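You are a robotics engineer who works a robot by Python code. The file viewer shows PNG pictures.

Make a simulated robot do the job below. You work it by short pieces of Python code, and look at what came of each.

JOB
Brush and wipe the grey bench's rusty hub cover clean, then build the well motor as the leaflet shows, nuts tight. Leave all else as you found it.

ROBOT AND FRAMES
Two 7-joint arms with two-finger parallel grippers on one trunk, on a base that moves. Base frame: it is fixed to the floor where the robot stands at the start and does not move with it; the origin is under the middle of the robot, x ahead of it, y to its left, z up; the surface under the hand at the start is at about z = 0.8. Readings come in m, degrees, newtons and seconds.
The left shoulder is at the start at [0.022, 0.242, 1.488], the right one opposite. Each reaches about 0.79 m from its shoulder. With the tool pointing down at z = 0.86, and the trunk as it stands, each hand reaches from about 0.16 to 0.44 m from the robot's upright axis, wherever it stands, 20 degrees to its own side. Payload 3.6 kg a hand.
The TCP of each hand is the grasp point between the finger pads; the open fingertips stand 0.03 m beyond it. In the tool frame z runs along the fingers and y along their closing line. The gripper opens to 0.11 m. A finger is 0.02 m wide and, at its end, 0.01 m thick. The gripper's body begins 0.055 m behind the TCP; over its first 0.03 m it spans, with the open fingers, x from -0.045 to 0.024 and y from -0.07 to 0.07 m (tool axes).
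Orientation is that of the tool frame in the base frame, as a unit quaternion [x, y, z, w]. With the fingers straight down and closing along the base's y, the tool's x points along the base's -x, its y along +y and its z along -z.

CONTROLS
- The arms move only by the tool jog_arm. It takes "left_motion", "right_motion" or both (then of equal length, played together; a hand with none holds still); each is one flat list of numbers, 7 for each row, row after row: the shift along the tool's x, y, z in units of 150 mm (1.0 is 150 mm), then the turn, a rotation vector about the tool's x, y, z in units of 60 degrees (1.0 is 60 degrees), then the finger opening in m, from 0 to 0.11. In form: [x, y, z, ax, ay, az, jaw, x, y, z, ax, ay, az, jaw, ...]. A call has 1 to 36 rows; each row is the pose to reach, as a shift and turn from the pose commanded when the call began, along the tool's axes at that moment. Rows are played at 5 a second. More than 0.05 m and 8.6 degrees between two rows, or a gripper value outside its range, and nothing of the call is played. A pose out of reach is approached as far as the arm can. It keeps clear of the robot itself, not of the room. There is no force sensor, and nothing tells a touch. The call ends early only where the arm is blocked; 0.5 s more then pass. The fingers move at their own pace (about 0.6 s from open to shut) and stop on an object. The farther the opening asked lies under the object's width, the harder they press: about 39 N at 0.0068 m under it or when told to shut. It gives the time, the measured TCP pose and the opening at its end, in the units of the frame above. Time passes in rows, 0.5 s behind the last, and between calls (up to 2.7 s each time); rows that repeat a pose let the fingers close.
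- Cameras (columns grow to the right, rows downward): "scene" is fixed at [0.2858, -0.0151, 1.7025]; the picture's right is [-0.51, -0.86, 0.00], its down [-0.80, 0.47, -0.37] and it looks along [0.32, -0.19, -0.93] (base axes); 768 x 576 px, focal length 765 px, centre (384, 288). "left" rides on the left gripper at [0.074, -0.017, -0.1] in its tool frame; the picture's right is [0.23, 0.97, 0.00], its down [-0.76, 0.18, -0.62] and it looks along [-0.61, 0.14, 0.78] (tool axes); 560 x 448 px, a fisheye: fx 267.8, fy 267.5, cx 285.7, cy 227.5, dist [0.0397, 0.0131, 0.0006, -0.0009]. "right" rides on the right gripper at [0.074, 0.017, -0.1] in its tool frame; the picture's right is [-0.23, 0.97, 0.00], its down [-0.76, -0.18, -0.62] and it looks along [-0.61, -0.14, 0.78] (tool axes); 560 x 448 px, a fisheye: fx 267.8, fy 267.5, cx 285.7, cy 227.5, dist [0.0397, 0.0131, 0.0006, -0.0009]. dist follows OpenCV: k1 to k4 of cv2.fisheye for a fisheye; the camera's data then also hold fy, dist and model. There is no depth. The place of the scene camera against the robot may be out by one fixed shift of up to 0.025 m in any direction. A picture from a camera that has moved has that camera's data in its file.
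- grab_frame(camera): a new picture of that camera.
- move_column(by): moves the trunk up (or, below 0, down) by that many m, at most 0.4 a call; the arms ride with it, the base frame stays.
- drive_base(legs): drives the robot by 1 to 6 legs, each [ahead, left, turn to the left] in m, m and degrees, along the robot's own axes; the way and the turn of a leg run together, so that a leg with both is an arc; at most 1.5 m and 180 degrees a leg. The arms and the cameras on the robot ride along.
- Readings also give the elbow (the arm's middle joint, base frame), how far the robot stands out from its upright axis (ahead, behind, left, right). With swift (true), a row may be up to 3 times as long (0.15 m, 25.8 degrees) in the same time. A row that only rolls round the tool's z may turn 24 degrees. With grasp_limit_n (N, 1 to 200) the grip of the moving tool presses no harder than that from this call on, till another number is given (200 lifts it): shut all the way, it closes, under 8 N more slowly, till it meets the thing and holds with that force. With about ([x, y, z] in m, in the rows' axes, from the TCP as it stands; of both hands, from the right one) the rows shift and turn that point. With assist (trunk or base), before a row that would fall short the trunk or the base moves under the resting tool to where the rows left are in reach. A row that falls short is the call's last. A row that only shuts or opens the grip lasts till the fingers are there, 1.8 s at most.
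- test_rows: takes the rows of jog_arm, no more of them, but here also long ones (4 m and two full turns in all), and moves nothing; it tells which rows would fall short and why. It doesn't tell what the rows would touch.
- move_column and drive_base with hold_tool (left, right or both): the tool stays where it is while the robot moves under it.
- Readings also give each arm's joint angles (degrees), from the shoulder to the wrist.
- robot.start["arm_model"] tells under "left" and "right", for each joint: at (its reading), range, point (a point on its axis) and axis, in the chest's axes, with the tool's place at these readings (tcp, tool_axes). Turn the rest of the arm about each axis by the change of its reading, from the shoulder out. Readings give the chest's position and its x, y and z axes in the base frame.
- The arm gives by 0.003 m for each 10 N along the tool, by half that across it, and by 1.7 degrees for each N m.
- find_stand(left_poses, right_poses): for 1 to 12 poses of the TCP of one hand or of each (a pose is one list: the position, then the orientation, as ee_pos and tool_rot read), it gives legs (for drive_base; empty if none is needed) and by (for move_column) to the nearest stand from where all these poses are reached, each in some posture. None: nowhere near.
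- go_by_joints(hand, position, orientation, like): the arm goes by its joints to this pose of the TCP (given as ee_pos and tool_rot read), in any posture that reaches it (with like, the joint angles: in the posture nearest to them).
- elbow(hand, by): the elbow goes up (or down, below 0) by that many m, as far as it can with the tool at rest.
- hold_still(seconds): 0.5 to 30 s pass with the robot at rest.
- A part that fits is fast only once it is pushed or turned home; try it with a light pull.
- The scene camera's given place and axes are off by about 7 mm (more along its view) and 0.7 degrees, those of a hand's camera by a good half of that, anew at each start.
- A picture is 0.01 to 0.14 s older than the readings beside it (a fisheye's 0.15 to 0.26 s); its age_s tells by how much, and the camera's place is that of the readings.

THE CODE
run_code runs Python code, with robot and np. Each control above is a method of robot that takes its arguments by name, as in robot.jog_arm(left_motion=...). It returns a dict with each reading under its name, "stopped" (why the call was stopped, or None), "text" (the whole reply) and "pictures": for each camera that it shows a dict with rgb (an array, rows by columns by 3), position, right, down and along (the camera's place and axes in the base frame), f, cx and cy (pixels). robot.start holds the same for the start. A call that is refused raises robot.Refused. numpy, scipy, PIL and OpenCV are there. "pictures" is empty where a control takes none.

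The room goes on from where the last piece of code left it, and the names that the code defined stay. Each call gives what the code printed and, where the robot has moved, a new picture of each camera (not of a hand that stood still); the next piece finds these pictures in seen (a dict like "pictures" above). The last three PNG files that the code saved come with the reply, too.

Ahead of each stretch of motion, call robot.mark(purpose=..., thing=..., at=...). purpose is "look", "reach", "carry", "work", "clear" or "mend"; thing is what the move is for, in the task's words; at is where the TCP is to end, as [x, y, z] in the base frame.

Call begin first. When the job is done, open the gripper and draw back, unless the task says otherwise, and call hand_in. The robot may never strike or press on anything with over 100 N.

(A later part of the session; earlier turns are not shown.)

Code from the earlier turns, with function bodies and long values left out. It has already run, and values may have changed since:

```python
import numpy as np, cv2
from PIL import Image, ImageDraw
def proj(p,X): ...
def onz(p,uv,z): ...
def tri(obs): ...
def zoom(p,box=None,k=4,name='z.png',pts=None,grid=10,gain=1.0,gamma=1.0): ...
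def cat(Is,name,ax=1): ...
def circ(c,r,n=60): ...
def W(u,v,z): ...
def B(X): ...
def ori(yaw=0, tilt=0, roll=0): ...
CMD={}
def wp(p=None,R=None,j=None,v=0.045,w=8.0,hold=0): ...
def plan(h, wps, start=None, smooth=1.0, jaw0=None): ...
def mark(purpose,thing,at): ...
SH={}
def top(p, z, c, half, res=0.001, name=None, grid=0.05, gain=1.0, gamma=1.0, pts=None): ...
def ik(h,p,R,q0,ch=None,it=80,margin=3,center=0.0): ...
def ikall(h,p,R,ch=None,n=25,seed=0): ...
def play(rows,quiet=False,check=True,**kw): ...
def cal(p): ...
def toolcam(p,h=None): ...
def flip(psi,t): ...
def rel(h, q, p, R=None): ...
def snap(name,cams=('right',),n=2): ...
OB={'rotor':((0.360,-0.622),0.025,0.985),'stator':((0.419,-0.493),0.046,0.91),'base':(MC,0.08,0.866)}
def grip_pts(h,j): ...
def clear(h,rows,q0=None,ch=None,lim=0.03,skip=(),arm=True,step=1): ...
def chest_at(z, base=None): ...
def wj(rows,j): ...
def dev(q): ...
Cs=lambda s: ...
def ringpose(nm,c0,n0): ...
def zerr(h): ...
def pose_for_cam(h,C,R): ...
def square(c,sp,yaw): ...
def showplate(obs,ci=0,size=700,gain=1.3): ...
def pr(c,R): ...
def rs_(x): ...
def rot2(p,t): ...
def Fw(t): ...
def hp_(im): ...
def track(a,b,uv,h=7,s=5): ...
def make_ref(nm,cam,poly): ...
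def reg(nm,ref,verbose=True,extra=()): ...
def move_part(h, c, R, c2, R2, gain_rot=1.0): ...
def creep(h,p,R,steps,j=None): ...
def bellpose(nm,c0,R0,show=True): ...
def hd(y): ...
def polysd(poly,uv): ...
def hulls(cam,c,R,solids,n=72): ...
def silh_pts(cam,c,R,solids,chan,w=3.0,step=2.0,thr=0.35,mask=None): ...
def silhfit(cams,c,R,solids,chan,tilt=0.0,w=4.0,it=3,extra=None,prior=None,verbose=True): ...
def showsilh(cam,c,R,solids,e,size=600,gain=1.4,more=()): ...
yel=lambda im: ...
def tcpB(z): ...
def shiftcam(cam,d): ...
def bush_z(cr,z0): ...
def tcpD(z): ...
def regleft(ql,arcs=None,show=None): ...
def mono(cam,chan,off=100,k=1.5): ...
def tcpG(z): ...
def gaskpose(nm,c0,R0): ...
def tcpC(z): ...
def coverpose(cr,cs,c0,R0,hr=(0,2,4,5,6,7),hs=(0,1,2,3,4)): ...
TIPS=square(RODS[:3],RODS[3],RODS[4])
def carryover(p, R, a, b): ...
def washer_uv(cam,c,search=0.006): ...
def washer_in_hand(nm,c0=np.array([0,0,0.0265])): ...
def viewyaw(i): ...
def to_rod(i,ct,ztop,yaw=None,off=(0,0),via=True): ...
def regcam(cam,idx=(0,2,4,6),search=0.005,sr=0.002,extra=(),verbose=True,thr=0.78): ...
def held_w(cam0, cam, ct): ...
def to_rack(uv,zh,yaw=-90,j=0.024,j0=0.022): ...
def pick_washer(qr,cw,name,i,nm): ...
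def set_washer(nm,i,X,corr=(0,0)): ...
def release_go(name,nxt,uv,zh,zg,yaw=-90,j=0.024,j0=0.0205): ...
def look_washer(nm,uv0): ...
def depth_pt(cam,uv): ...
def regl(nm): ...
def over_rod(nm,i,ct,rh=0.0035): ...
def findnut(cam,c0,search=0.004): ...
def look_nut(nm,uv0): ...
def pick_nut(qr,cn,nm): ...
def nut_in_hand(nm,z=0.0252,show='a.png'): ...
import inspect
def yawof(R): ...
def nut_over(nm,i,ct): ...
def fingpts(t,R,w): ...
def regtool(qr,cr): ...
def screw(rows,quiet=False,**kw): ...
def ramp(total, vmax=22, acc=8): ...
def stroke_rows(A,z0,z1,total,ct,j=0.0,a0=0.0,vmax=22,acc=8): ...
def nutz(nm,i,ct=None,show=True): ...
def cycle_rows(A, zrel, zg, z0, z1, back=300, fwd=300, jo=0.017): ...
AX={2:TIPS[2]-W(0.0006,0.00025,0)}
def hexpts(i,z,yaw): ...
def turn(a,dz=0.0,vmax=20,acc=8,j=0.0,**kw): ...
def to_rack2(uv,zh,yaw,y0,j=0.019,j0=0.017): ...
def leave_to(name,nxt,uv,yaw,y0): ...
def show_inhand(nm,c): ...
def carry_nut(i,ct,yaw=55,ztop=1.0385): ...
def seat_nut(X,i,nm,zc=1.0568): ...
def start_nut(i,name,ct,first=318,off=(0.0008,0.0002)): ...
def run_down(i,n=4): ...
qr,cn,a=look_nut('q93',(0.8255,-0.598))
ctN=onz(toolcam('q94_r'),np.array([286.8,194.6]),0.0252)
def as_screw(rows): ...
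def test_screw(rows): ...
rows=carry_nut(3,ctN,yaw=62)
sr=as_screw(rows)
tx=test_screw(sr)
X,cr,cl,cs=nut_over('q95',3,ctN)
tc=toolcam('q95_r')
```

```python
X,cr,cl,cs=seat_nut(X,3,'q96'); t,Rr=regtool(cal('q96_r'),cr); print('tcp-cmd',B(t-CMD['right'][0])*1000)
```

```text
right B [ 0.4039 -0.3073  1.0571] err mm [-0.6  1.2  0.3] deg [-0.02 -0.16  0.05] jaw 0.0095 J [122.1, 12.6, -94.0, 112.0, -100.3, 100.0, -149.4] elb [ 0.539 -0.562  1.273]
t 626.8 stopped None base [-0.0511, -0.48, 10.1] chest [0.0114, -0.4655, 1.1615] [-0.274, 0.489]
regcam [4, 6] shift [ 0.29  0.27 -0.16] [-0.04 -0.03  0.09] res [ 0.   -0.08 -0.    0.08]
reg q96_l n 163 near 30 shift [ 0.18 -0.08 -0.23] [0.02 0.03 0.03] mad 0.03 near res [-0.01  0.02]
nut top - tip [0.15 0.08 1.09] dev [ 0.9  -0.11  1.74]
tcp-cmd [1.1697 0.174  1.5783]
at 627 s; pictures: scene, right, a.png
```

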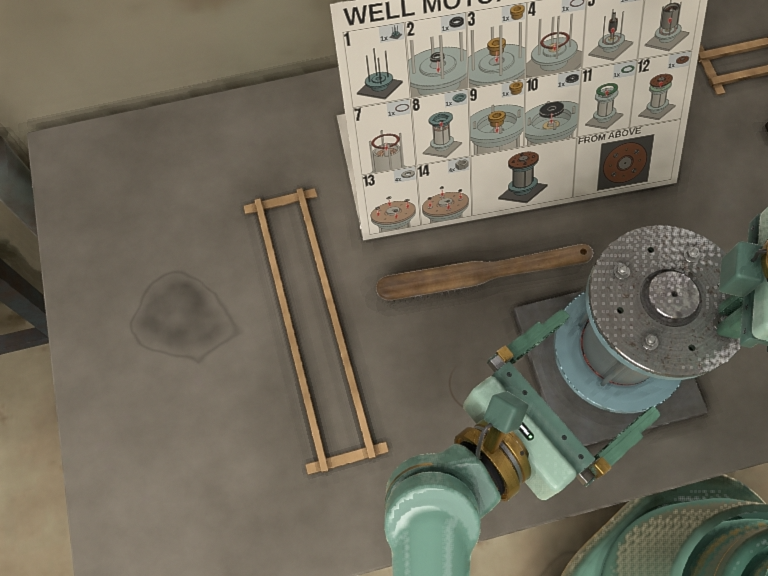

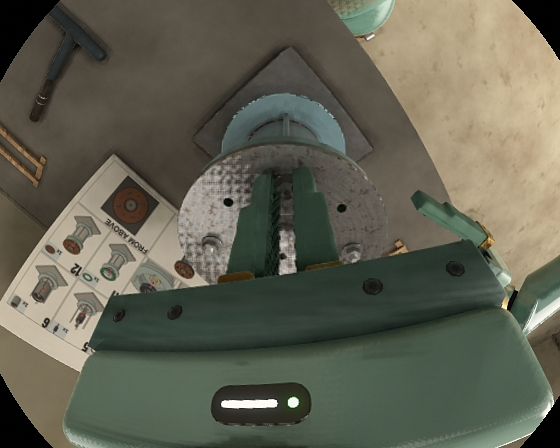

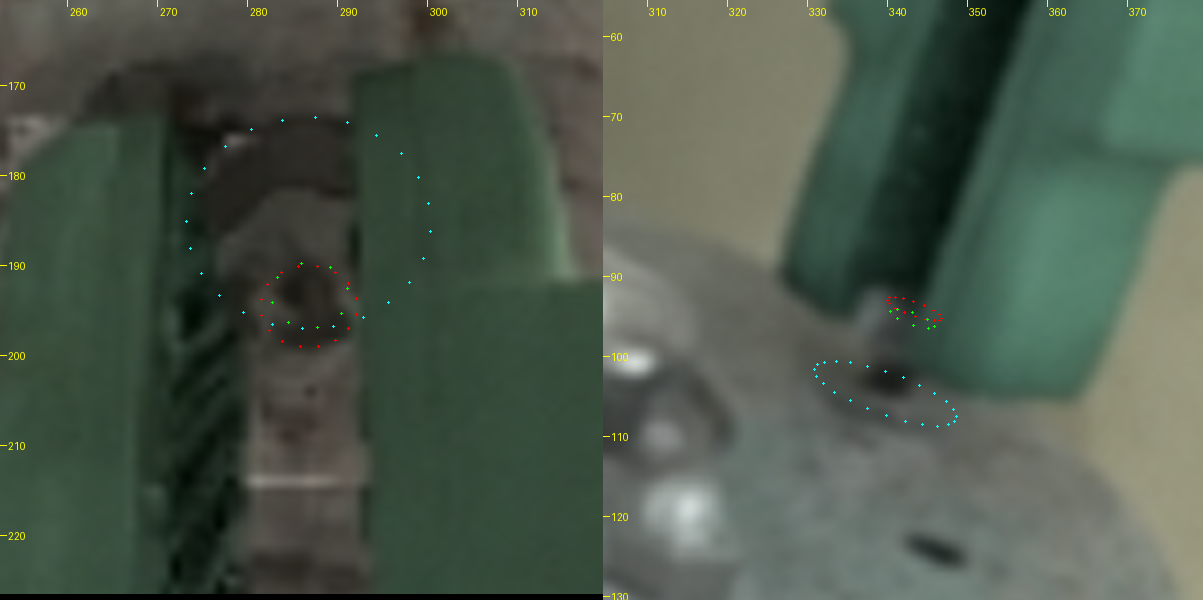

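```python
start_nut(3,'fourth nut',ctN,first=325,off=(0.0008,0.0002))
t,Rr,cr,cl=nutz('q97',3)
zoom(cl,(322,78,362,118),18,'b.png',pts=[proj(cl,hexpts(3,1.0331-0.0017,-263)),proj(cl,circ(TIPS[3],0.002,8))],gain=1.8,grid=5)
```

```text
right B [ 0.4066 -0.3076  1.0569] err mm [0.  1.1 1.3] deg [0.   0.   0.08] jaw 0.0095 J [96.1, 9.4, -69.7, 112.0, -141.0, 141.4, 156.7] elb [ 0.552 -0.538  1.147]
t 631.4 stopped None base [-0.0511, -0.48, 10.1] chest [0.0109, -0.4653, 1.1611] [-0.274, 0.489]
right B [ 0.4059 -0.3051  1.0545] err mm [-0.   0.8 -0.2] deg [ 0.13 -0.22 -0.33] jaw 0.0094 J [96.7, 9.1, -70.4, 111.6, -140.1, 140.1, 158.0] elb [ 0.551 -0.534  1.152]
t 639.1 stopped None base [-0.0511, -0.48, 10.1] chest [0.011, -0.465, 1.1606] [-0.274, 0.489]
q97 tcp-tip [ 0.41  0.55 23.  ] tcp-cmd [1.21 0.75 0.39] tips z 1.0251
at 639 s; pictures: scene, right, a.png, b.png
```

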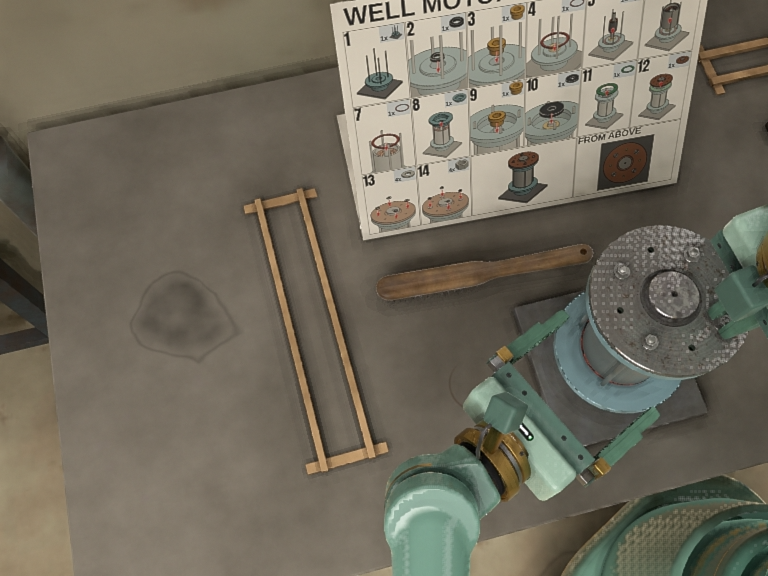

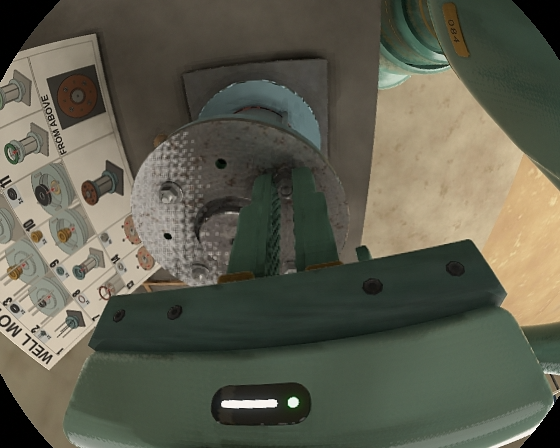

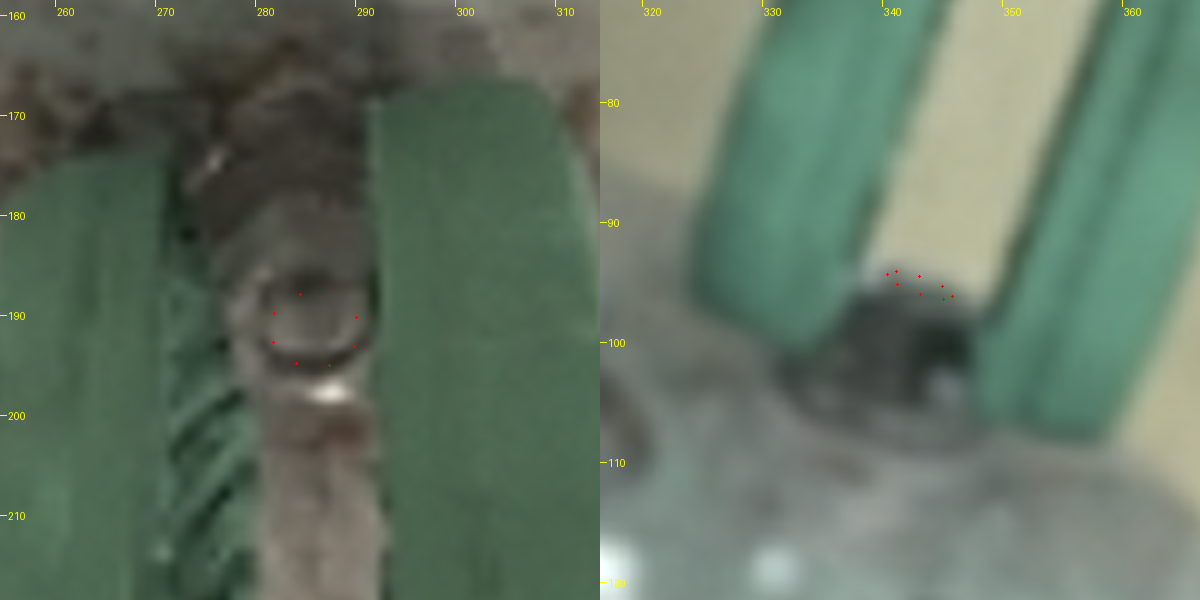

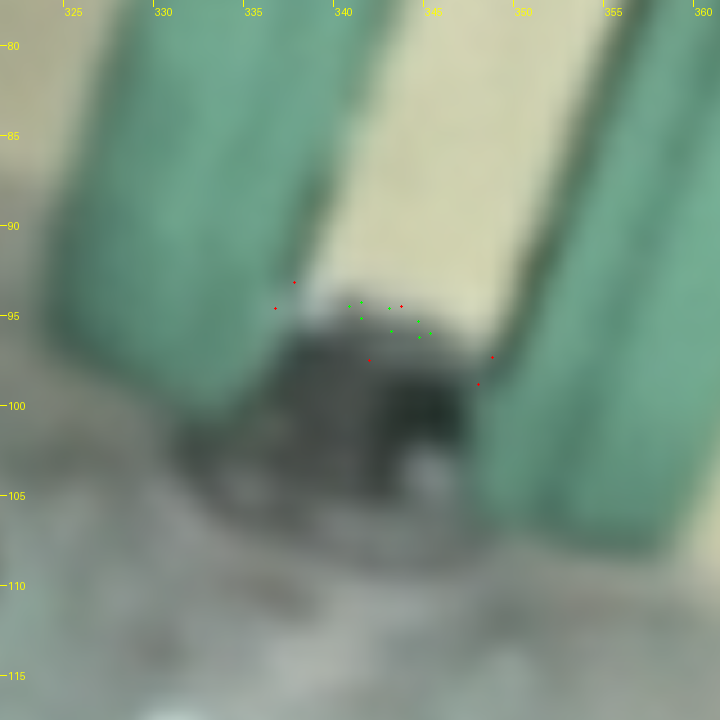

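```python
AX[3]=AX[3]-W(0.0002,0.0003,0)
run_down(3)
t,Rr,cr,cl=nutz('q98',3)
zoom(cl,(322,78,362,118),18,'b.png',pts=[proj(cl,hexpts(3,1.0279,-263)),proj(cl,circ(TIPS[3],0.002,8))],gain=1.8,grid=5)
```

```text
right B [ 0.4072 -0.3046  1.0545] err mm [1.5 1.6 0. ] deg [ 0.1  -0.06 -0.33] jaw 0.0094 J [97.5, 9.2, -71.0, 111.6, -138.4, 138.7, 159.0] elb [ 0.553 -0.536  1.152]
t 646.6 stopped None base [-0.0511, -0.48, 10.1] chest [0.0115, -0.4649, 1.1602] [-0.274, 0.489]
right B [ 0.4077 -0.3059  1.0546] err mm [1.9 0.4 0.3] deg [ 0.1  -0.06 -0.24] jaw 0.0094 J [97.0, 9.4, -71.2, 111.7, -138.7, 138.4, 158.8] elb [ 0.551 -0.538  1.152]
t 654.2 stopped None base [-0.0511, -0.48, 10.1] chest [0.0111, -0.4652, 1.1617] [-0.274, 0.489]
right B [ 0.4077 -0.3058  1.0545] err mm [1.9 0.4 0.4] deg [-0.06 -0.1  -0.24] jaw 0.0094 J [97.6, 9.5, -71.8, 111.6, -137.5, 137.4, 159.7] elb [ 0.551 -0.538  1.156]
t 661.7 stopped None base [-0.0511, -0.48, 10.1] chest [0.0111, -0.4649, 1.1617] [-0.274, 0.489]
right B [ 0.4076 -0.3055  1.0548] err mm [1.8 0.7 0.8] deg [-0.44 -0.26 -0.08] jaw 0.0097 J [99.2, 9.7, -73.0, 111.4, -134.9, 135.3, 160.9] elb [ 0.553 -0.538  1.164]
t 669.1 stopped None base [-0.0512, -0.48, 10.1] chest [0.0107, -0.4657, 1.1613] [-0.274, 0.489]
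{2: 1932, 1: 1818, 0: 1840, 3: 1825}
q98 tcp-tip [ 1.14  1.86 23.35] tcp-cmd [2.14 2.36 1.44] tips z 1.0254
at 669 s; pictures: scene, a.png, b.png
```

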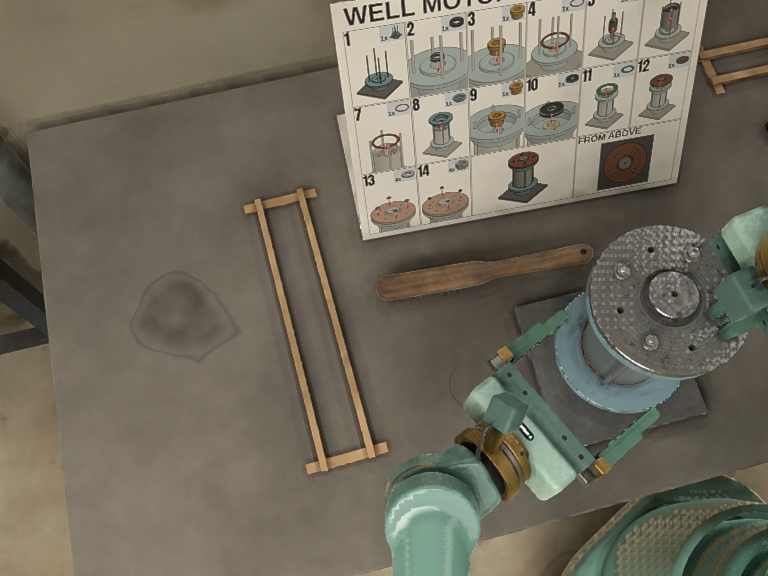

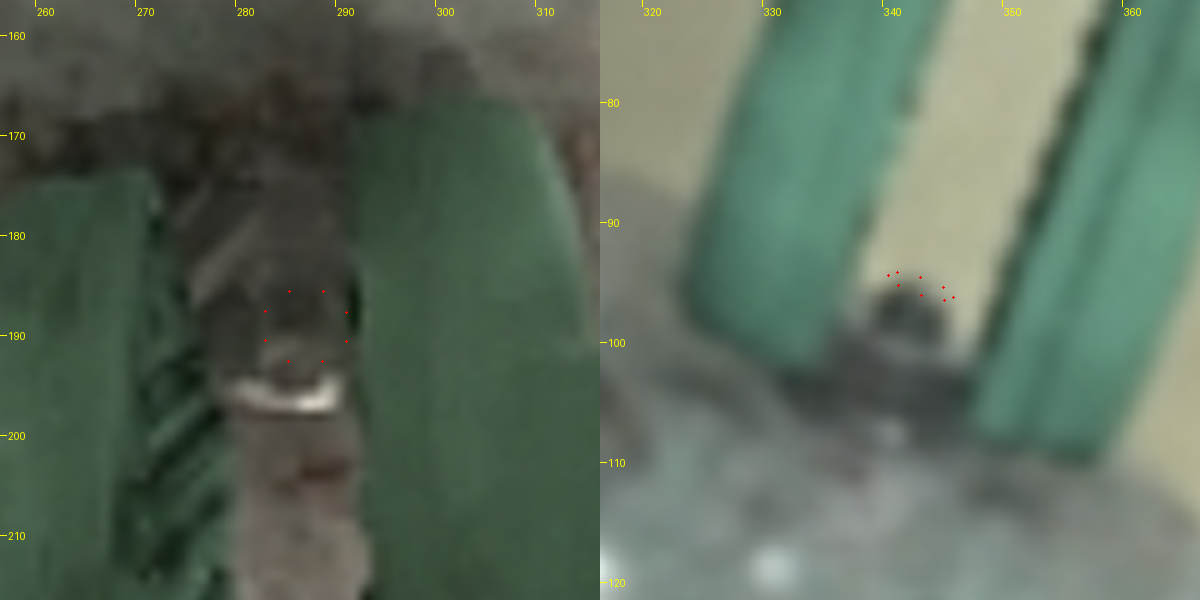

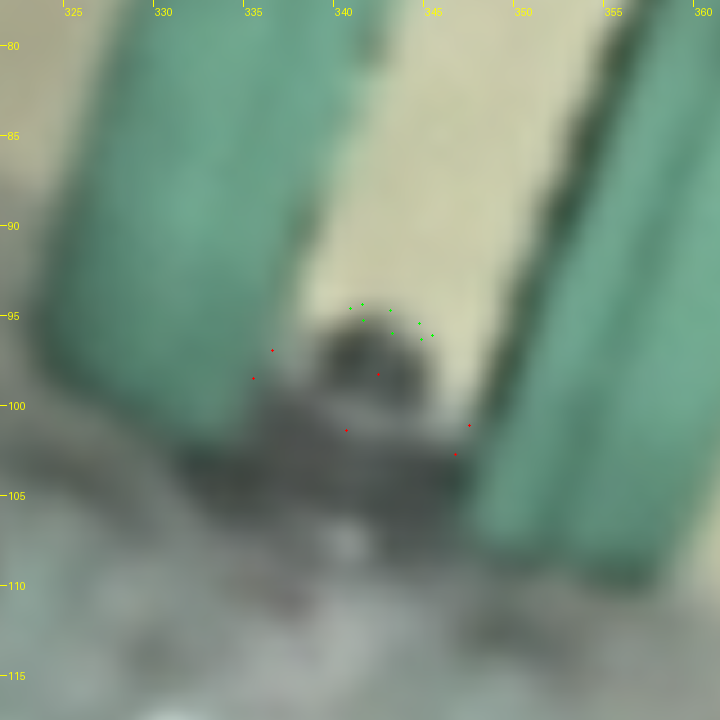

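```python
Is=[]
for nm in ('q82_r','q95_r','q96_r'):
    c=cal(nm); Is.append(top(c,0.809,W(0.61,-0.597,0.809),0.11,res=0.0004,name=None,grid=0.02,gain=1.6))
print(type(Is[0]))
cat(Is,'a.png')
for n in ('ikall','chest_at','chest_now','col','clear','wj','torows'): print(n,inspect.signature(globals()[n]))
print(OB if not isinstance(OB,dict) else {k:v for k,v in OB.items()})
am=robot.start['arm_model']['left']; print([j['range'] for j in am['joints']] if 'joints' in am else am)
```

```text
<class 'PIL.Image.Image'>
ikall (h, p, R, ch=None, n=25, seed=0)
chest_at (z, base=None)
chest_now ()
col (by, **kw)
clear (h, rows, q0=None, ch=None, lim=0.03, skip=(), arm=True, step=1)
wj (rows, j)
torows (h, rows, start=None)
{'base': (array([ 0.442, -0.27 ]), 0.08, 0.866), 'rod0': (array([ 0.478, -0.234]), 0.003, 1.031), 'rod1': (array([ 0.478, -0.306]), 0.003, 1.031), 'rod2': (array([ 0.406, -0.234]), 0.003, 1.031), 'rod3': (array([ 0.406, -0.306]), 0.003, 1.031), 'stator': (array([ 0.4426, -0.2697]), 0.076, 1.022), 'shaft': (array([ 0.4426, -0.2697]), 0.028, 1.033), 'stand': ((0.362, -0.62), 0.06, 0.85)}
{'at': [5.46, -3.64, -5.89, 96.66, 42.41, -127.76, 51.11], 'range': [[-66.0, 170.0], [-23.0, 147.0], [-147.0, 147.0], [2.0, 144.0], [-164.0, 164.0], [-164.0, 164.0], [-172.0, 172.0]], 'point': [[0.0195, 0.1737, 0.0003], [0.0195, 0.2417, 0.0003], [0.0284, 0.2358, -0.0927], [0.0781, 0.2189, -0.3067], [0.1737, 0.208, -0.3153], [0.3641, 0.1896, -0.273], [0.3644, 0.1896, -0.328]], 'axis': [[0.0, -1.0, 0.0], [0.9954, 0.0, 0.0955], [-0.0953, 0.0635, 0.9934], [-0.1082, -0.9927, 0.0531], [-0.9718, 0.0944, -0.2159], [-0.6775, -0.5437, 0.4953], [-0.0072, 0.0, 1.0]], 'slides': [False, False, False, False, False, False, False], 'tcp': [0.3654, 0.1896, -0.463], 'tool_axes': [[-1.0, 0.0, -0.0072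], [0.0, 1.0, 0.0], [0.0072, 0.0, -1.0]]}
at 669 s; pictures: a.png
```

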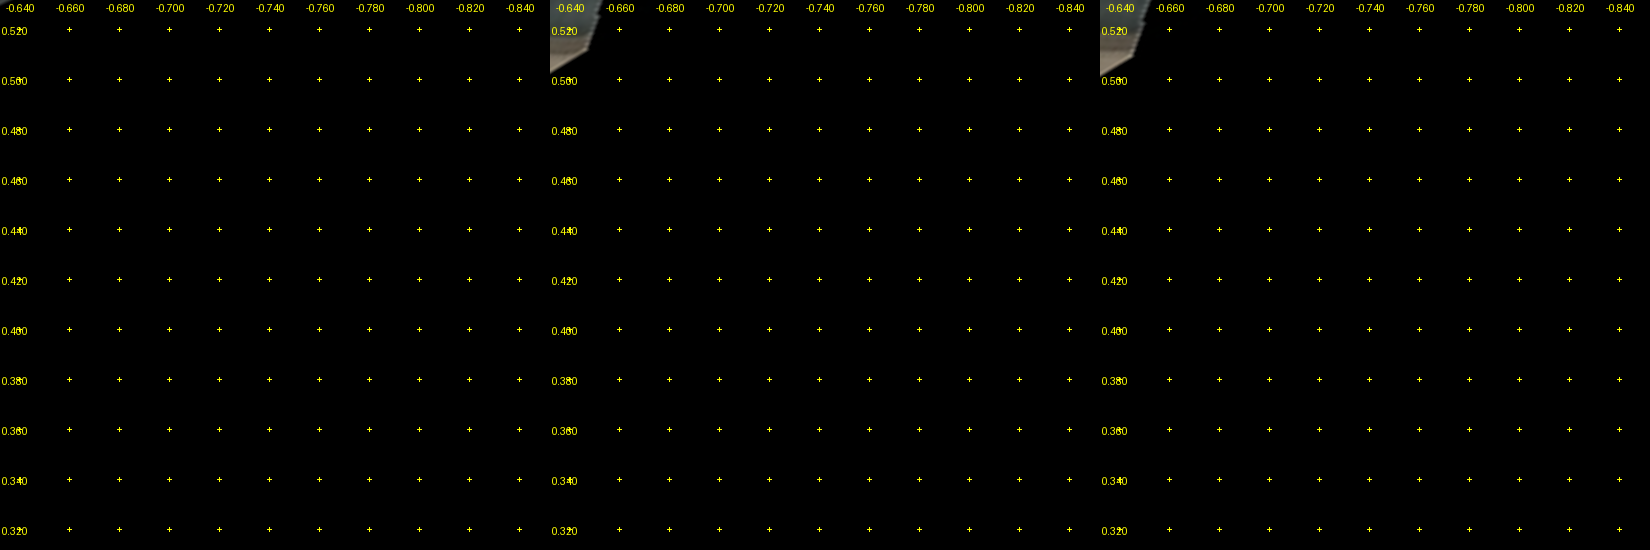

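```python
Is=[]
for nm in ('q82_r','q95_r','q96_r'):
    c=cal(nm); Is.append(top(c,0.809,(0.61,-0.597),0.11,res=0.0004,name=None,grid=0.02,gain=1.6))
cat(Is,'a.png')
cat([zoom(SH['q86_r'],(140,250,200,310),12,None,gain=2.5,grid=10),zoom(SH['q93_r'],(165,250,225,310),12,None,gain=3,grid=10)],'b.png')
```

```text
at 669 s; pictures: a.png, b.png
```

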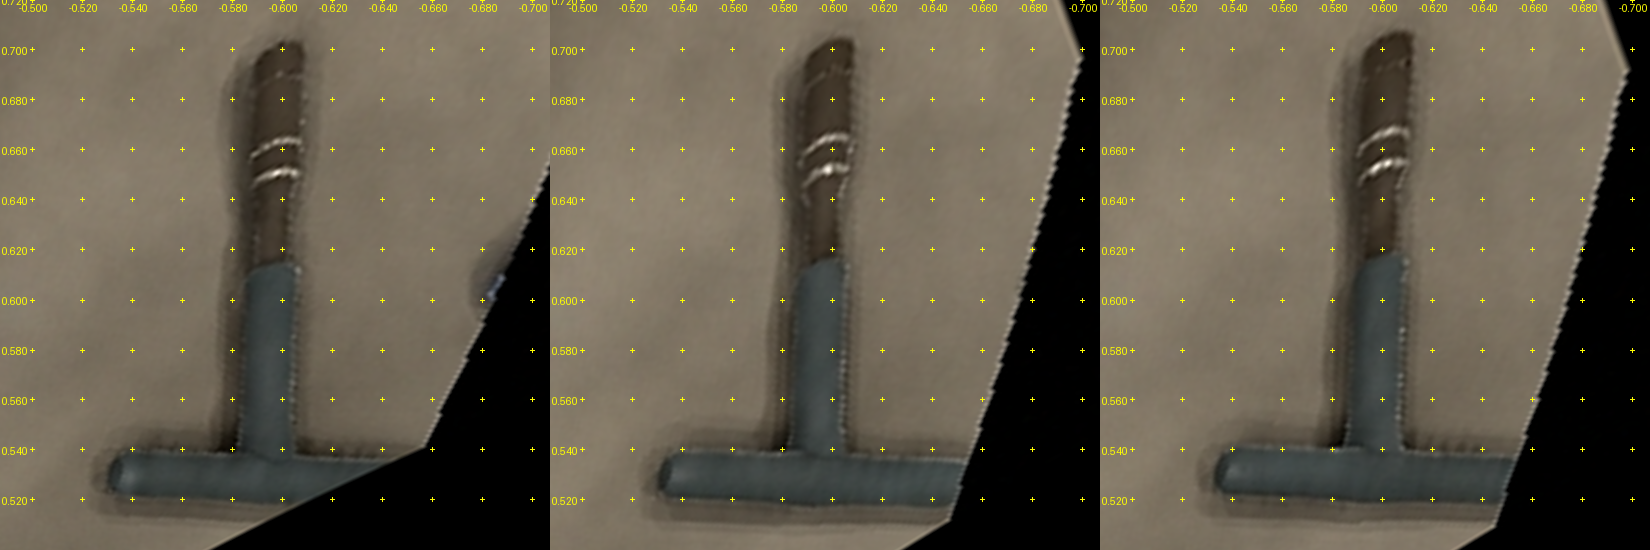

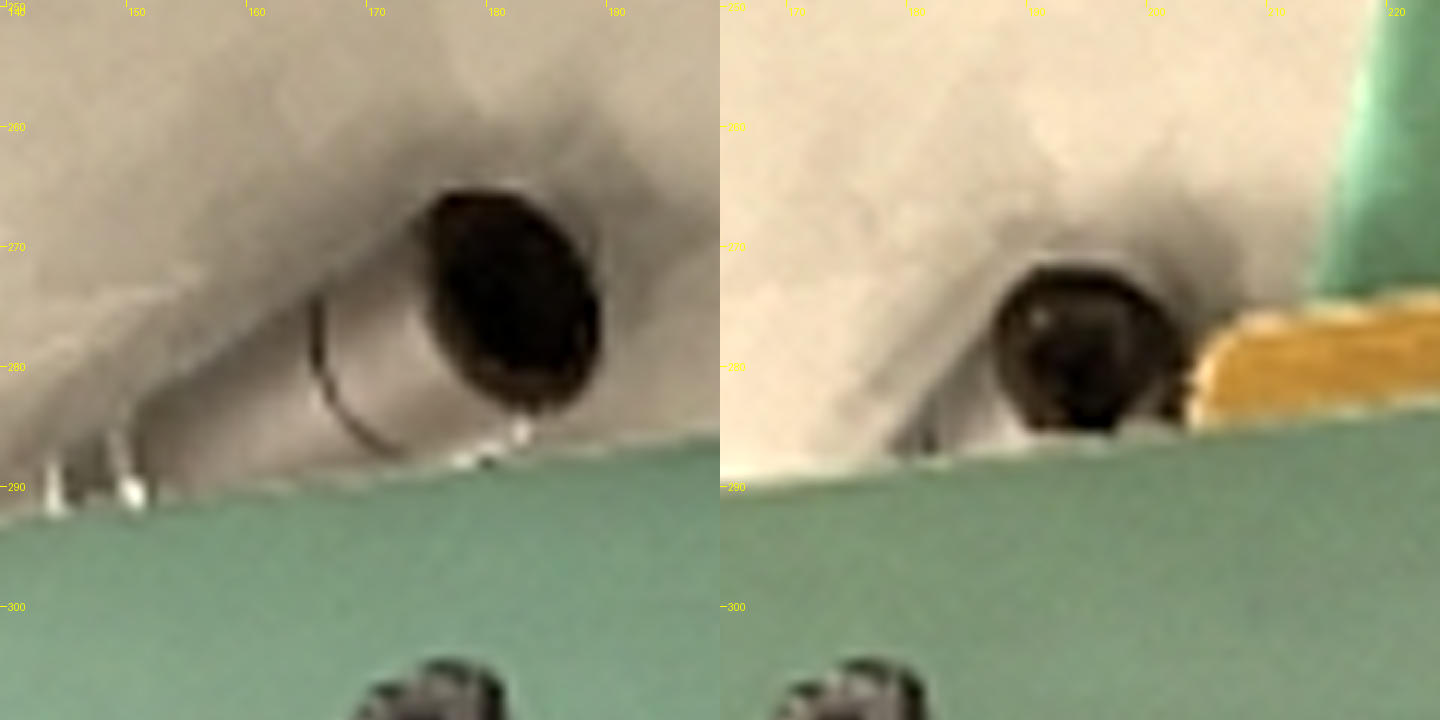

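```python
c86=cal('q86_r'); c93=cal('q93_r')
M,e=tri([(c86,np.array([182.0,274.5])),(c93,np.array([195.0,278.6]))]); print(B(M),e)
Is=[]
for c in (c86,c93):
    Mc=onz(c,np.array([182.0,274.5]) if c is c86 else np.array([195.0,278.6]),0.8088); print(B(Mc))
    g=np.arange(-0.012,0.012,0.00004); Vv,Zz=np.meshgrid(g,-g); P=Mc+Vv[...,None]*W(0,1,0)+Zz[...,None]*np.array([0,0,1.0])
    uv=proj(c,P.reshape(-1,3)).reshape(len(g),len(g),2).astype(np.float32)
    im=cv2.remap(np.asarray(c['rgb'],np.float32),uv[...,0],uv[...,1],cv2.INTER_LANCZOS4).mean(2); print(im.min(),im[250:350,250:350].mean())
    lo=im.min(); Is.append(Image.fromarray(np.clip((im-lo)/(18 if c is c93 else 14)*255,0,255).astype(np.uint8)).convert('RGB'))
cat(Is,'a.png')
print([k for k in SH if k.endswith('_r')][-45:])
```

```text
[ 0.702  -0.596   0.8094] [[0.4, -1.0], [-0.2, 1.0]]
[ 0.6999 -0.5969  0.8088]
-4.2293296 1.5618079
[ 0.7026 -0.5958  0.8088]
-4.1000633 5.7586346
['q55_r', 'q56_r', 'q57_r', 'q58a_r', 'q59_r', 'q60_r', 'q61_r', 'q62a_r', 'q63_r', 'q64_r', 'q65_r', 'q66_r', 'q67_r', 'q68_r', 'q69_r', 'q70_r', 'q71_r', 'q72_r', 'q73_r', 'q74_r', 'q75_r', 'q76_r', 'q77_r', 'q78_r', 'q79_r', 'q80_r', 'q81_r', 'q82_r', 'q83_r', 'q84_r', 'q85_r', 'q86_r', 'q87_r', 'q87b_r', 'q88_r', 'q89_r', 'q90_r', 'q91_r', 'q92_r', 'q93_r', 'q94_r', 'q95_r', 'q96_r', 'q97_r', 'q98_r']
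at 669 s; pictures: a.png
```

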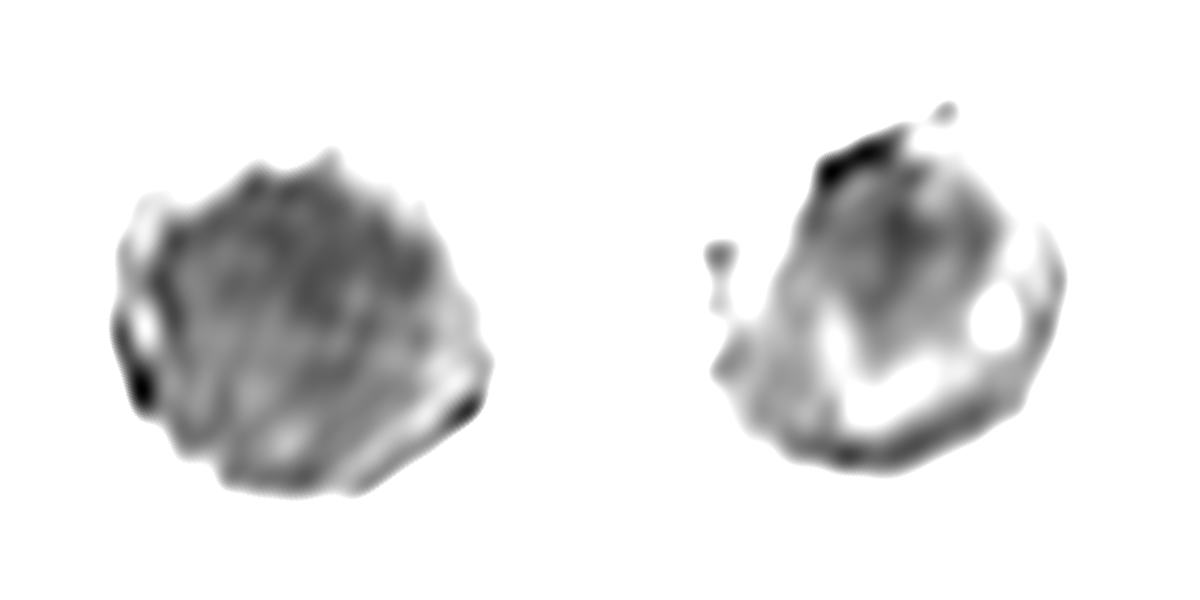

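```python
np.set_printoptions(suppress=True,linewidth=170)
def sols(h,p,R,ch):
    S=ikall(h,p,R,ch=ch,n=16); return S
for cz in (1.16,1.30,1.42):
    ch=chest_at(cz); print('chest',cz,B(ch[0]) if isinstance(ch,tuple) else ch)
    S=sols('left',np.r_[TIPS[1][:2],1.2],ori(-20),ch); print(' L top rod1'); print(np.round(np.array([s[0] if isinstance(s,tuple) else s for s in S]))[:8] if len(S) else None)
    S=sols('right',W(0.597,-0.596,0.835),ori(0),ch); print(' R pick'); print(np.round(np.array([s[0] if isinstance(s,tuple) else s for s in S]))[:8] if len(S) else None)
    S=sols('right',W(0.45,-0.40,1.16),flip(70,90),ch); print(' R hand'); print(np.round(np.array([s[0] if isinstance(s,tuple) else s for s in S]))[:8] if len(S) else None)
```

```text
chest 1.16 [ 0.1398 -0.4466  1.16  ]
 L top rod1
None
 R pick
[[  51.   67.  -58.  117. -144.  103. -140.]
 [  88.   70. -102.  117. -129.   85. -129.]
 [ -51.  127.   24.  117.  101.  -53.   95.]
 [ -47.  133.   17.  117. -101.   44. -111.]
 [  79.   70.  -91.  117. -133.   89. -131.]
 [ 121.  -20.  144.  117.  -78.  -47.  -49.]
 [  37.   62.  -39.  117.  101. -114.  106.]
 [  40.   64.  -44.  117.  101. -111.  105.]]
 R hand
None
chest 1.3 [ 0.1125 -0.46    1.3   ]
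 L top rod1
[[  97.    7.  -76.   89.  140. -131.   84.]
 [  96.    6.  -74.   89.  140. -135.   87.]
 [  91.    5.  -68.   89.  143. -144.   94.]
 [  88.    3.  -64.   89.  147. -155.  102.]]
 R pick
[[  28.   48.  -45.   92. -158.   94. -151.]
 [  20.  -11.   30.   92.  120.  123.  133.]
 [  18.   -9.   27.   92.   30. -125.   42.]
 [  69.   55. -106.   92. -127.   63. -125.]
 [  16.   33.  -19.   92.   71. -111.   80.]
 [  16.   -3.   20.   92.   38. -126.   50.]
 [  17.   -5.   23.   92.   35. -126.   47.]
 [  64.   55. -100.   92. -130.   67. -127.]]
 R hand
None
chest 1.42 [ 0.0962 -0.468   1.42  ]
 L top rod1
[[ 61.  -1. -56.  87. 161. 161. 131.]
 [ 61.  -1. -56.  87. 161. 161. 131.]
 [ 61.  -1. -56.  87. 161. 161. 131.]]
 R pick
[[  29.   33.  -53.   59. -151.   71. -155.]
 [  28.  -12.   50.   59.  127.   83.  148.]
 [  20.   -1.   24.   59.   17.  -89.   32.]
 [  53.   37. -106.   59. -114.   48. -135.]
 [  22.   -5.   32.   59.   10.  -87.   27.]
 [  19.    0.   20.   59.   21.  -89.   34.]
 [  19.   -0.   22.   59.   19.  -89.   33.]
 [  51.   37. -102.   59. -117.   50. -136.]]
 R hand
[[ -20.    8.   -8.  127. -116.   40.  -77.]
 [  25.   56.  -74.  126.   97.   34.  105.]
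 [  -4.   43.  -38.  127.  -46.   -8. -103.]
 [ -14.   30.  -24.  127. -118.   14.  -49.]
 [   8.   51.  -55.  127.  -66.  -21.  -70.]
 [   5.   49.  -50.  127.  -65.  -17.  -74.]
 [ -17.   21.  -17.  127. -113.   24.  -64.]
 [  41.   57.  -93.  127.  -63.  -45.  -50.]]
at 669 s; pictures: none, as the robot has not moved
```

```python
def show(S,n=6):
    if S is None or not len(S): print('   none'); return
    Q=np.array([s[0] if isinstance(s,tuple) else s for s in S]); print(np.round(Q[:n]).astype(int))
for cz in (1.50,1.56,1.62):
    ch=chest_at(cz); print('chest',cz,B(ch[0]))
    for i in (1,2):
        print(' L top rod',i); show(sols('left',np.r_[TIPS[i][:2],1.2],ori(-20),ch))
    print(' R hand'); show(sols('right',W(0.45,-0.36,1.16),flip(60,90),ch),4)
    print(' R obs'); show(sols('right',W(0.389,-0.37,1.002),flip(60,80),ch),4)
```

```text
chest 1.5 [ 0.0871 -0.4724  1.5   ]
 L top rod 1
   none
 L top rod 2
[[  64   24  -78  102 -152  117  169]
 [  99   19 -121  102 -107   71 -165]
 [ 115    4 -144  102  -77   44 -164]
 [  99   19 -121  102 -107   71 -165]]
 R hand
[[ -19    2  -16  108  -94   21 -100]
 [  19   39  -75  108   88   44  102]
 [ -14   14  -27  108  -66    6 -111]
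 [ -13   17  -30  108   -5    3 -169]]
 R obs
[[ -22   -9   -6   81  -76   36 -144]
 [  13   27  -83   81   72   50  116]
 [ -21   -5  -11   81  -67   31 -147]
 [  -2   22  -58   81 -112  -32  -34]]
chest 1.56 [ 0.0871 -0.4724  1.56  ]
 L top rod 1
[[  62    4  -82   75 -152  106  169]
 [  32  -17  -30   75  128  141  114]
 [  46   -2  -56   75   82 -128   56]
 [  45   -2  -56   75   81 -129   56]
 [  49    0  -62   75   85 -124   56]
 [  30  -20  -26   75  122  141  110]]
 L top rod 2
[[  57   23  -79   97 -156  110  169]
 [  17  -19  -13   97   96  159   76]
 [  90   17 -122   97 -113   68 -164]
 [  17  -18  -14   97   55 -159   36]
 [ 104    5 -142   97  -89   45 -159]
 [  17  -19  -13   97   54 -158   35]]
 R hand
[[ -18   -5   -9   94  -78   32 -129]
 [  20   34  -81   94   74   49  116]
 [ -17    1  -15   94  -66   26 -133]
 [   2   28  -53   94 -110  -28  -36]]
 R obs
[[ -13  -14    4   58  -75   50 -163]
 [  15   18  -90   58   61   58  130]
 [ -13  -10   -2   58  -65   46 -165]
 [   5   16  -67   58 -115  -46  -15]]
chest 1.62 [ 0.0871 -0.4724  1.62  ]
 L top rod 1
[[  57    2  -83   66 -152   97  169]
 [  28  -20  -25   66  133  122  122]
 [  39   -6  -52   66   66 -117   42]
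 [  39   -6  -52   66   66 -117   42]
 [  42   -4  -57   66   70 -114   44]
 [  28  -20  -24   66  133  122  122]]
 L top rod 2
[[  50   21  -77   89 -160  104  167]
 [  16  -10  -20   89  125  137  103]
 [  82   15 -123   89 -117   65 -164]
 [  20   -1  -31   89   61 -135   37]
 [  90    8 -136   89 -103   51 -159]
 [  21    0  -32   89   61 -135   38]]
 R hand
[[ -13   -9   -2   77  -74   45 -147]
 [  22   28  -87   77   64   57  127]
 [ -13   -5   -8   77  -64   41 -150]
 [   8   25  -63   77 -113  -42  -19]]
 R obs
   none
at 669 s; pictures: none, as the robot has not moved
```

```python
ch55=chest_at(1.55)
qL=np.array([45,-2,-56,75,81,-129,56.])
for i in range(4):
    out=[]
    for rng in (np.arange(-20,101,20),np.arange(-20,-181,-20)):
        q=qL.copy()
        for y in rng:
            q,e=ik('left',np.r_[TIPS[i][:2],1.2],ori(y),q,ch=ch55); out.append((y,np.round(q).astype(int).tolist(),round(e,4)))
    out.sort(); print('rod',i); [print('  ',o) for o in out[::3]]
```

```text
rod 0
   (np.int64(-180), [49, 7, -56, 77, 87, -126, -109], np.float64(0.0))
   (np.int64(-120), [48, 7, -55, 77, 87, -127, -49], np.float64(0.0))
   (np.int64(-60), [47, 6, -53, 77, 86, -129, 10], np.float64(0.0))
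   (np.int64(-20), [46, 5, -51, 77, 85, -130, 50], np.float64(0.0001))
   (np.int64(40), [45, 4, -49, 77, 84, -132, 110], np.float64(0.0))
   (np.int64(100), [42, 1, -43, 77, 80, -136, 169], np.float64(0.0))
rod 1
   (np.int64(-180), [49, 0, -61, 76, 87, -126, -102], np.float64(0.0))
   (np.int64(-120), [48, -1, -60, 76, 86, -127, -42], np.float64(0.0))
   (np.int64(-60), [47, -2, -57, 76, 85, -129, 18], np.float64(0.0))
   (np.int64(-20), [46, -2, -55, 76, 84, -131, 58], np.float64(0.0))
   (np.int64(40), [43, -4, -52, 76, 81, -134, 117], np.float64(0.0))
   (np.int64(100), [33, -15, -33, 76, 64, -144, 169], np.float64(0.0))
rod 2
   (np.int64(-180), [35, 12, -47, 98, 93, -146, -95], np.float64(0.0))
   (np.int64(-120), [36, 13, -49, 98, 93, -143, -35], np.float64(0.0))
   (np.int64(-60), [38, 14, -51, 98, 94, -141, 25], np.float64(0.0))
   (np.int64(-20), [39, 15, -53, 98, 94, -139, 64], np.float64(0.0))
   (np.int64(40), [40, 16, -55, 98, 94, -137, 124], np.float64(0.0))
   (np.int64(100), [102, 10, -136, 98, 112, -53, 168], np.float64(0.0001))
rod 3
   (np.int64(-180), [35, 5, -54, 97, 92, -147, -86], np.float64(0.0))
   (np.int64(-120), [37, 5, -55, 97, 92, -145, -26], np.float64(0.0))
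   (np.int64(-60), [38, 6, -57, 97, 93, -143, 34], np.float64(0.0))
   (np.int64(-20), [39, 7, -58, 97, 93, -142, 74], np.float64(0.0))
   (np.int64(40), [40, 8, -60, 97, 93, -140, 134], np.float64(0.0))
   (np.int64(100), [108, -9, -144, 97, 122, -40, 169], np.float64(0.0))
at 669 s; pictures: none, as the robot has not moved
```

```python
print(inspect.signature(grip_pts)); g=grip_pts('right',0.03) if len(inspect.signature(grip_pts).parameters)==2 else None
print(type(g)); 
if isinstance(g,dict):
    for k,v in g.items(): print(k,np.min(v,0),np.max(v,0),len(v))
p,R0=CMD['right']; b=B(p); y0=-263; yw=-1.2; Ry=lambda s: ori(y0+(yw-y0)*s); hov=W(0.598,-0.5955,0.862)
rows=plan('right',[wp(W(b[0],b[1],1.08),v=0.016),wp(W(0.46,-0.43,1.085),Ry(0.35),v=0.04,w=15),wp(W(0.555,-0.56,0.99),Ry(0.7),v=0.04,w=15),wp(hov+W(-0.008,0,0.035),Ry(1),v=0.035,w=15),wp(hov+[0,0,0.01],v=0.02),wp(hov+[0,0,0.001],v=0.008),wp(hov,v=0.002,hold=1)])
rows=[(a,b_,0.017 if i<3 else 0.036) for i,(a,b_,c) in enumerate(rows)]
print(len(rows)); clear('right',rows[3:],lim=0.04); sr=as_screw(rows); print([round(r[1]) for r in sr]); print(test_screw(sr))
```

```text
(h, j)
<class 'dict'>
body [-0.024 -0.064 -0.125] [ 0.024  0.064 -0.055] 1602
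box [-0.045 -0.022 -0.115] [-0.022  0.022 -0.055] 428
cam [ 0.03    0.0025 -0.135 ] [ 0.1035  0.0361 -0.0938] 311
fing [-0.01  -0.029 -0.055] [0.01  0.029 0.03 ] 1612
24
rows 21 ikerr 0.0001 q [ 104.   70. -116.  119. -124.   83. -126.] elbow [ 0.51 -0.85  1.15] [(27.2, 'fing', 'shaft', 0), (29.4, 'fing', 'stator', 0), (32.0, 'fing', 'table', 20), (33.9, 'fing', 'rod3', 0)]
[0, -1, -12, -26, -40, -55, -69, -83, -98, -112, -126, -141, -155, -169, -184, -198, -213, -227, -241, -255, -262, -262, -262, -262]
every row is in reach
at 669 s; pictures: scene
```

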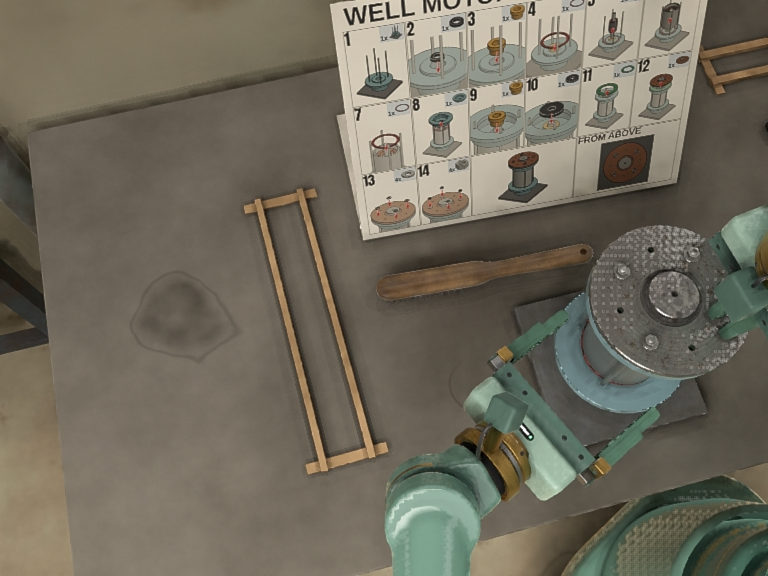

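```python
p,R=CMD['right']; mark('clear','fourth nut',np.r_[p[:2],1.08]); play({'right':[(p,R,0.017)]},quiet=True)
mark('reach','socket wrench',W(0.598,-0.5955,0.8315)); screw(sr,swift=True)
snap('q99',('right','left','scene'),n=3); qr=cal('q99_r'); print(dev(qr))
top(qr,0.809,(0.59,-0.597),0.085,res=0.0002,name='a.png',grid=0.02,gain=1.6)
```

```text
right B [ 0.5976 -0.5963  0.8621] err mm [-0.4 -0.8  0.1] deg [-0.14  0.21 -0.05] jaw 0.0353 J [103.9, 70.1, -115.1, 118.9, -123.6, 84.0, -126.9] elb [ 0.506 -0.85   1.152]
t 674.9 stopped None base [-0.0511, -0.48, 10.1] chest [0.0115, -0.4653, 1.159] [-0.274, 0.489]
[ 0.8973 -0.8233  0.3529]
at 675 s; pictures: scene, right, a.png
```

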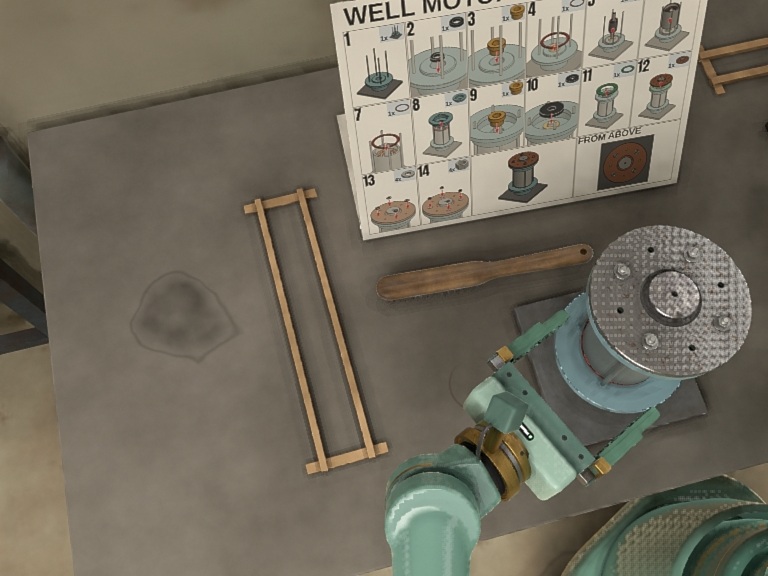

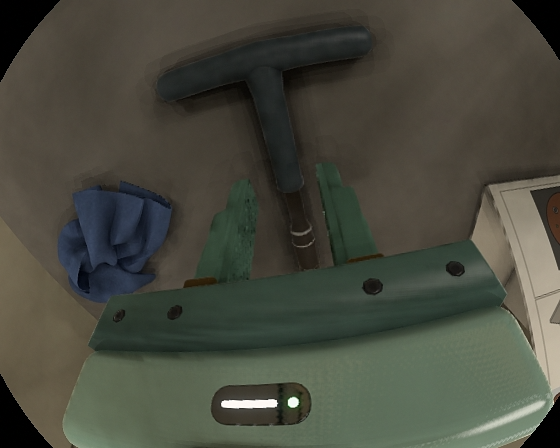

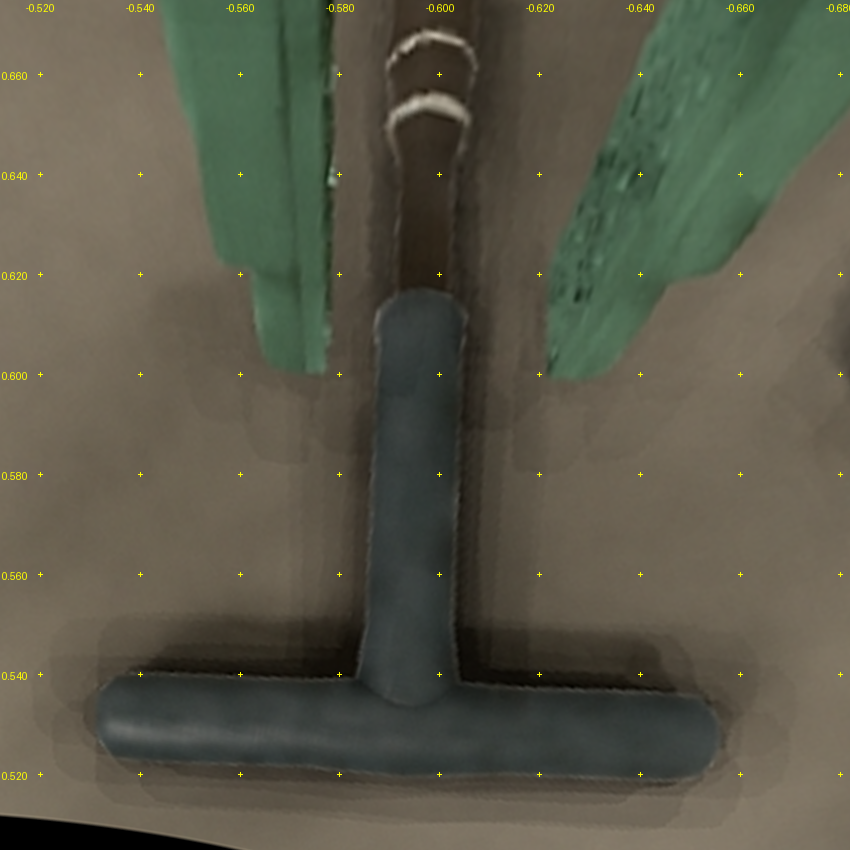

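```python
WR0=dict(handle=W(0.5295,-0.594,0.809),yaw=-1.8)
pc=rel('right',qr,W(0.597,-0.5961,0.8322)); p,R=CMD['right']; R2=ori(-1.8)
play({'right':[(p+(pc-p)*[min(1,2*s),min(1,2*s),s],R2,0.036) for s in (0.3,0.65,0.9,1.0)]+[(pc,R2,0.0)]},grasp_limit_n=200)
PICKW=(pc.copy(),R2)
snap('q100',('right',),n=3); tc=toolcam('q100_r'); print(dev(cal('q100_r')))
def wrench_pts(H,ax,hx):
    # H: centre of the handle; ax: unit vector to the socket; hx: unit vector along the handle
    n=np.cross(ax,hx); a=np.linspace(0,2*np.pi,16,endpoint=False); ring=lambda c,r,e1,e2: c+r*(np.outer(np.cos(a),e1)+np.outer(np.sin(a),e2))
    return [np.vstack([ring(H+hx*s,0.00875,ax,n) for s in (-0.052,-0.03,0.03,0.052)]),np.vstack([ring(H+ax*s,0.0085,hx,n) for s in (0.03,0.055,0.080,0.122,0.132,0.173)])]
Ht=np.array([0.0675,0,0.0232])
zoom(tc,(120,0,420,280),3.4,'a.png',pts=[proj(tc,x) for x in wrench_pts(Ht,np.array([-1.,0,0]),np.array([0,1.,0]))],gain=1.6,grid=20)
```

```text
right B [ 0.5969 -0.5964  0.8331] err mm [ 0.8 -1.1  1.3] deg [-0.03  0.23 -0.03] jaw 0.0166 J [99.5, 68.7, -115.7, 117.0, -125.1, 79.4, -123.8] elb [ 0.508 -0.845  1.14 ]
t 676.6 stopped None base [-0.0511, -0.48, 10.1] chest [0.0115, -0.4653, 1.159] [-0.274, 0.489]
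[ 0.8126 -0.2794 -1.0601]
at 677 s; pictures: scene, right, a.png
```

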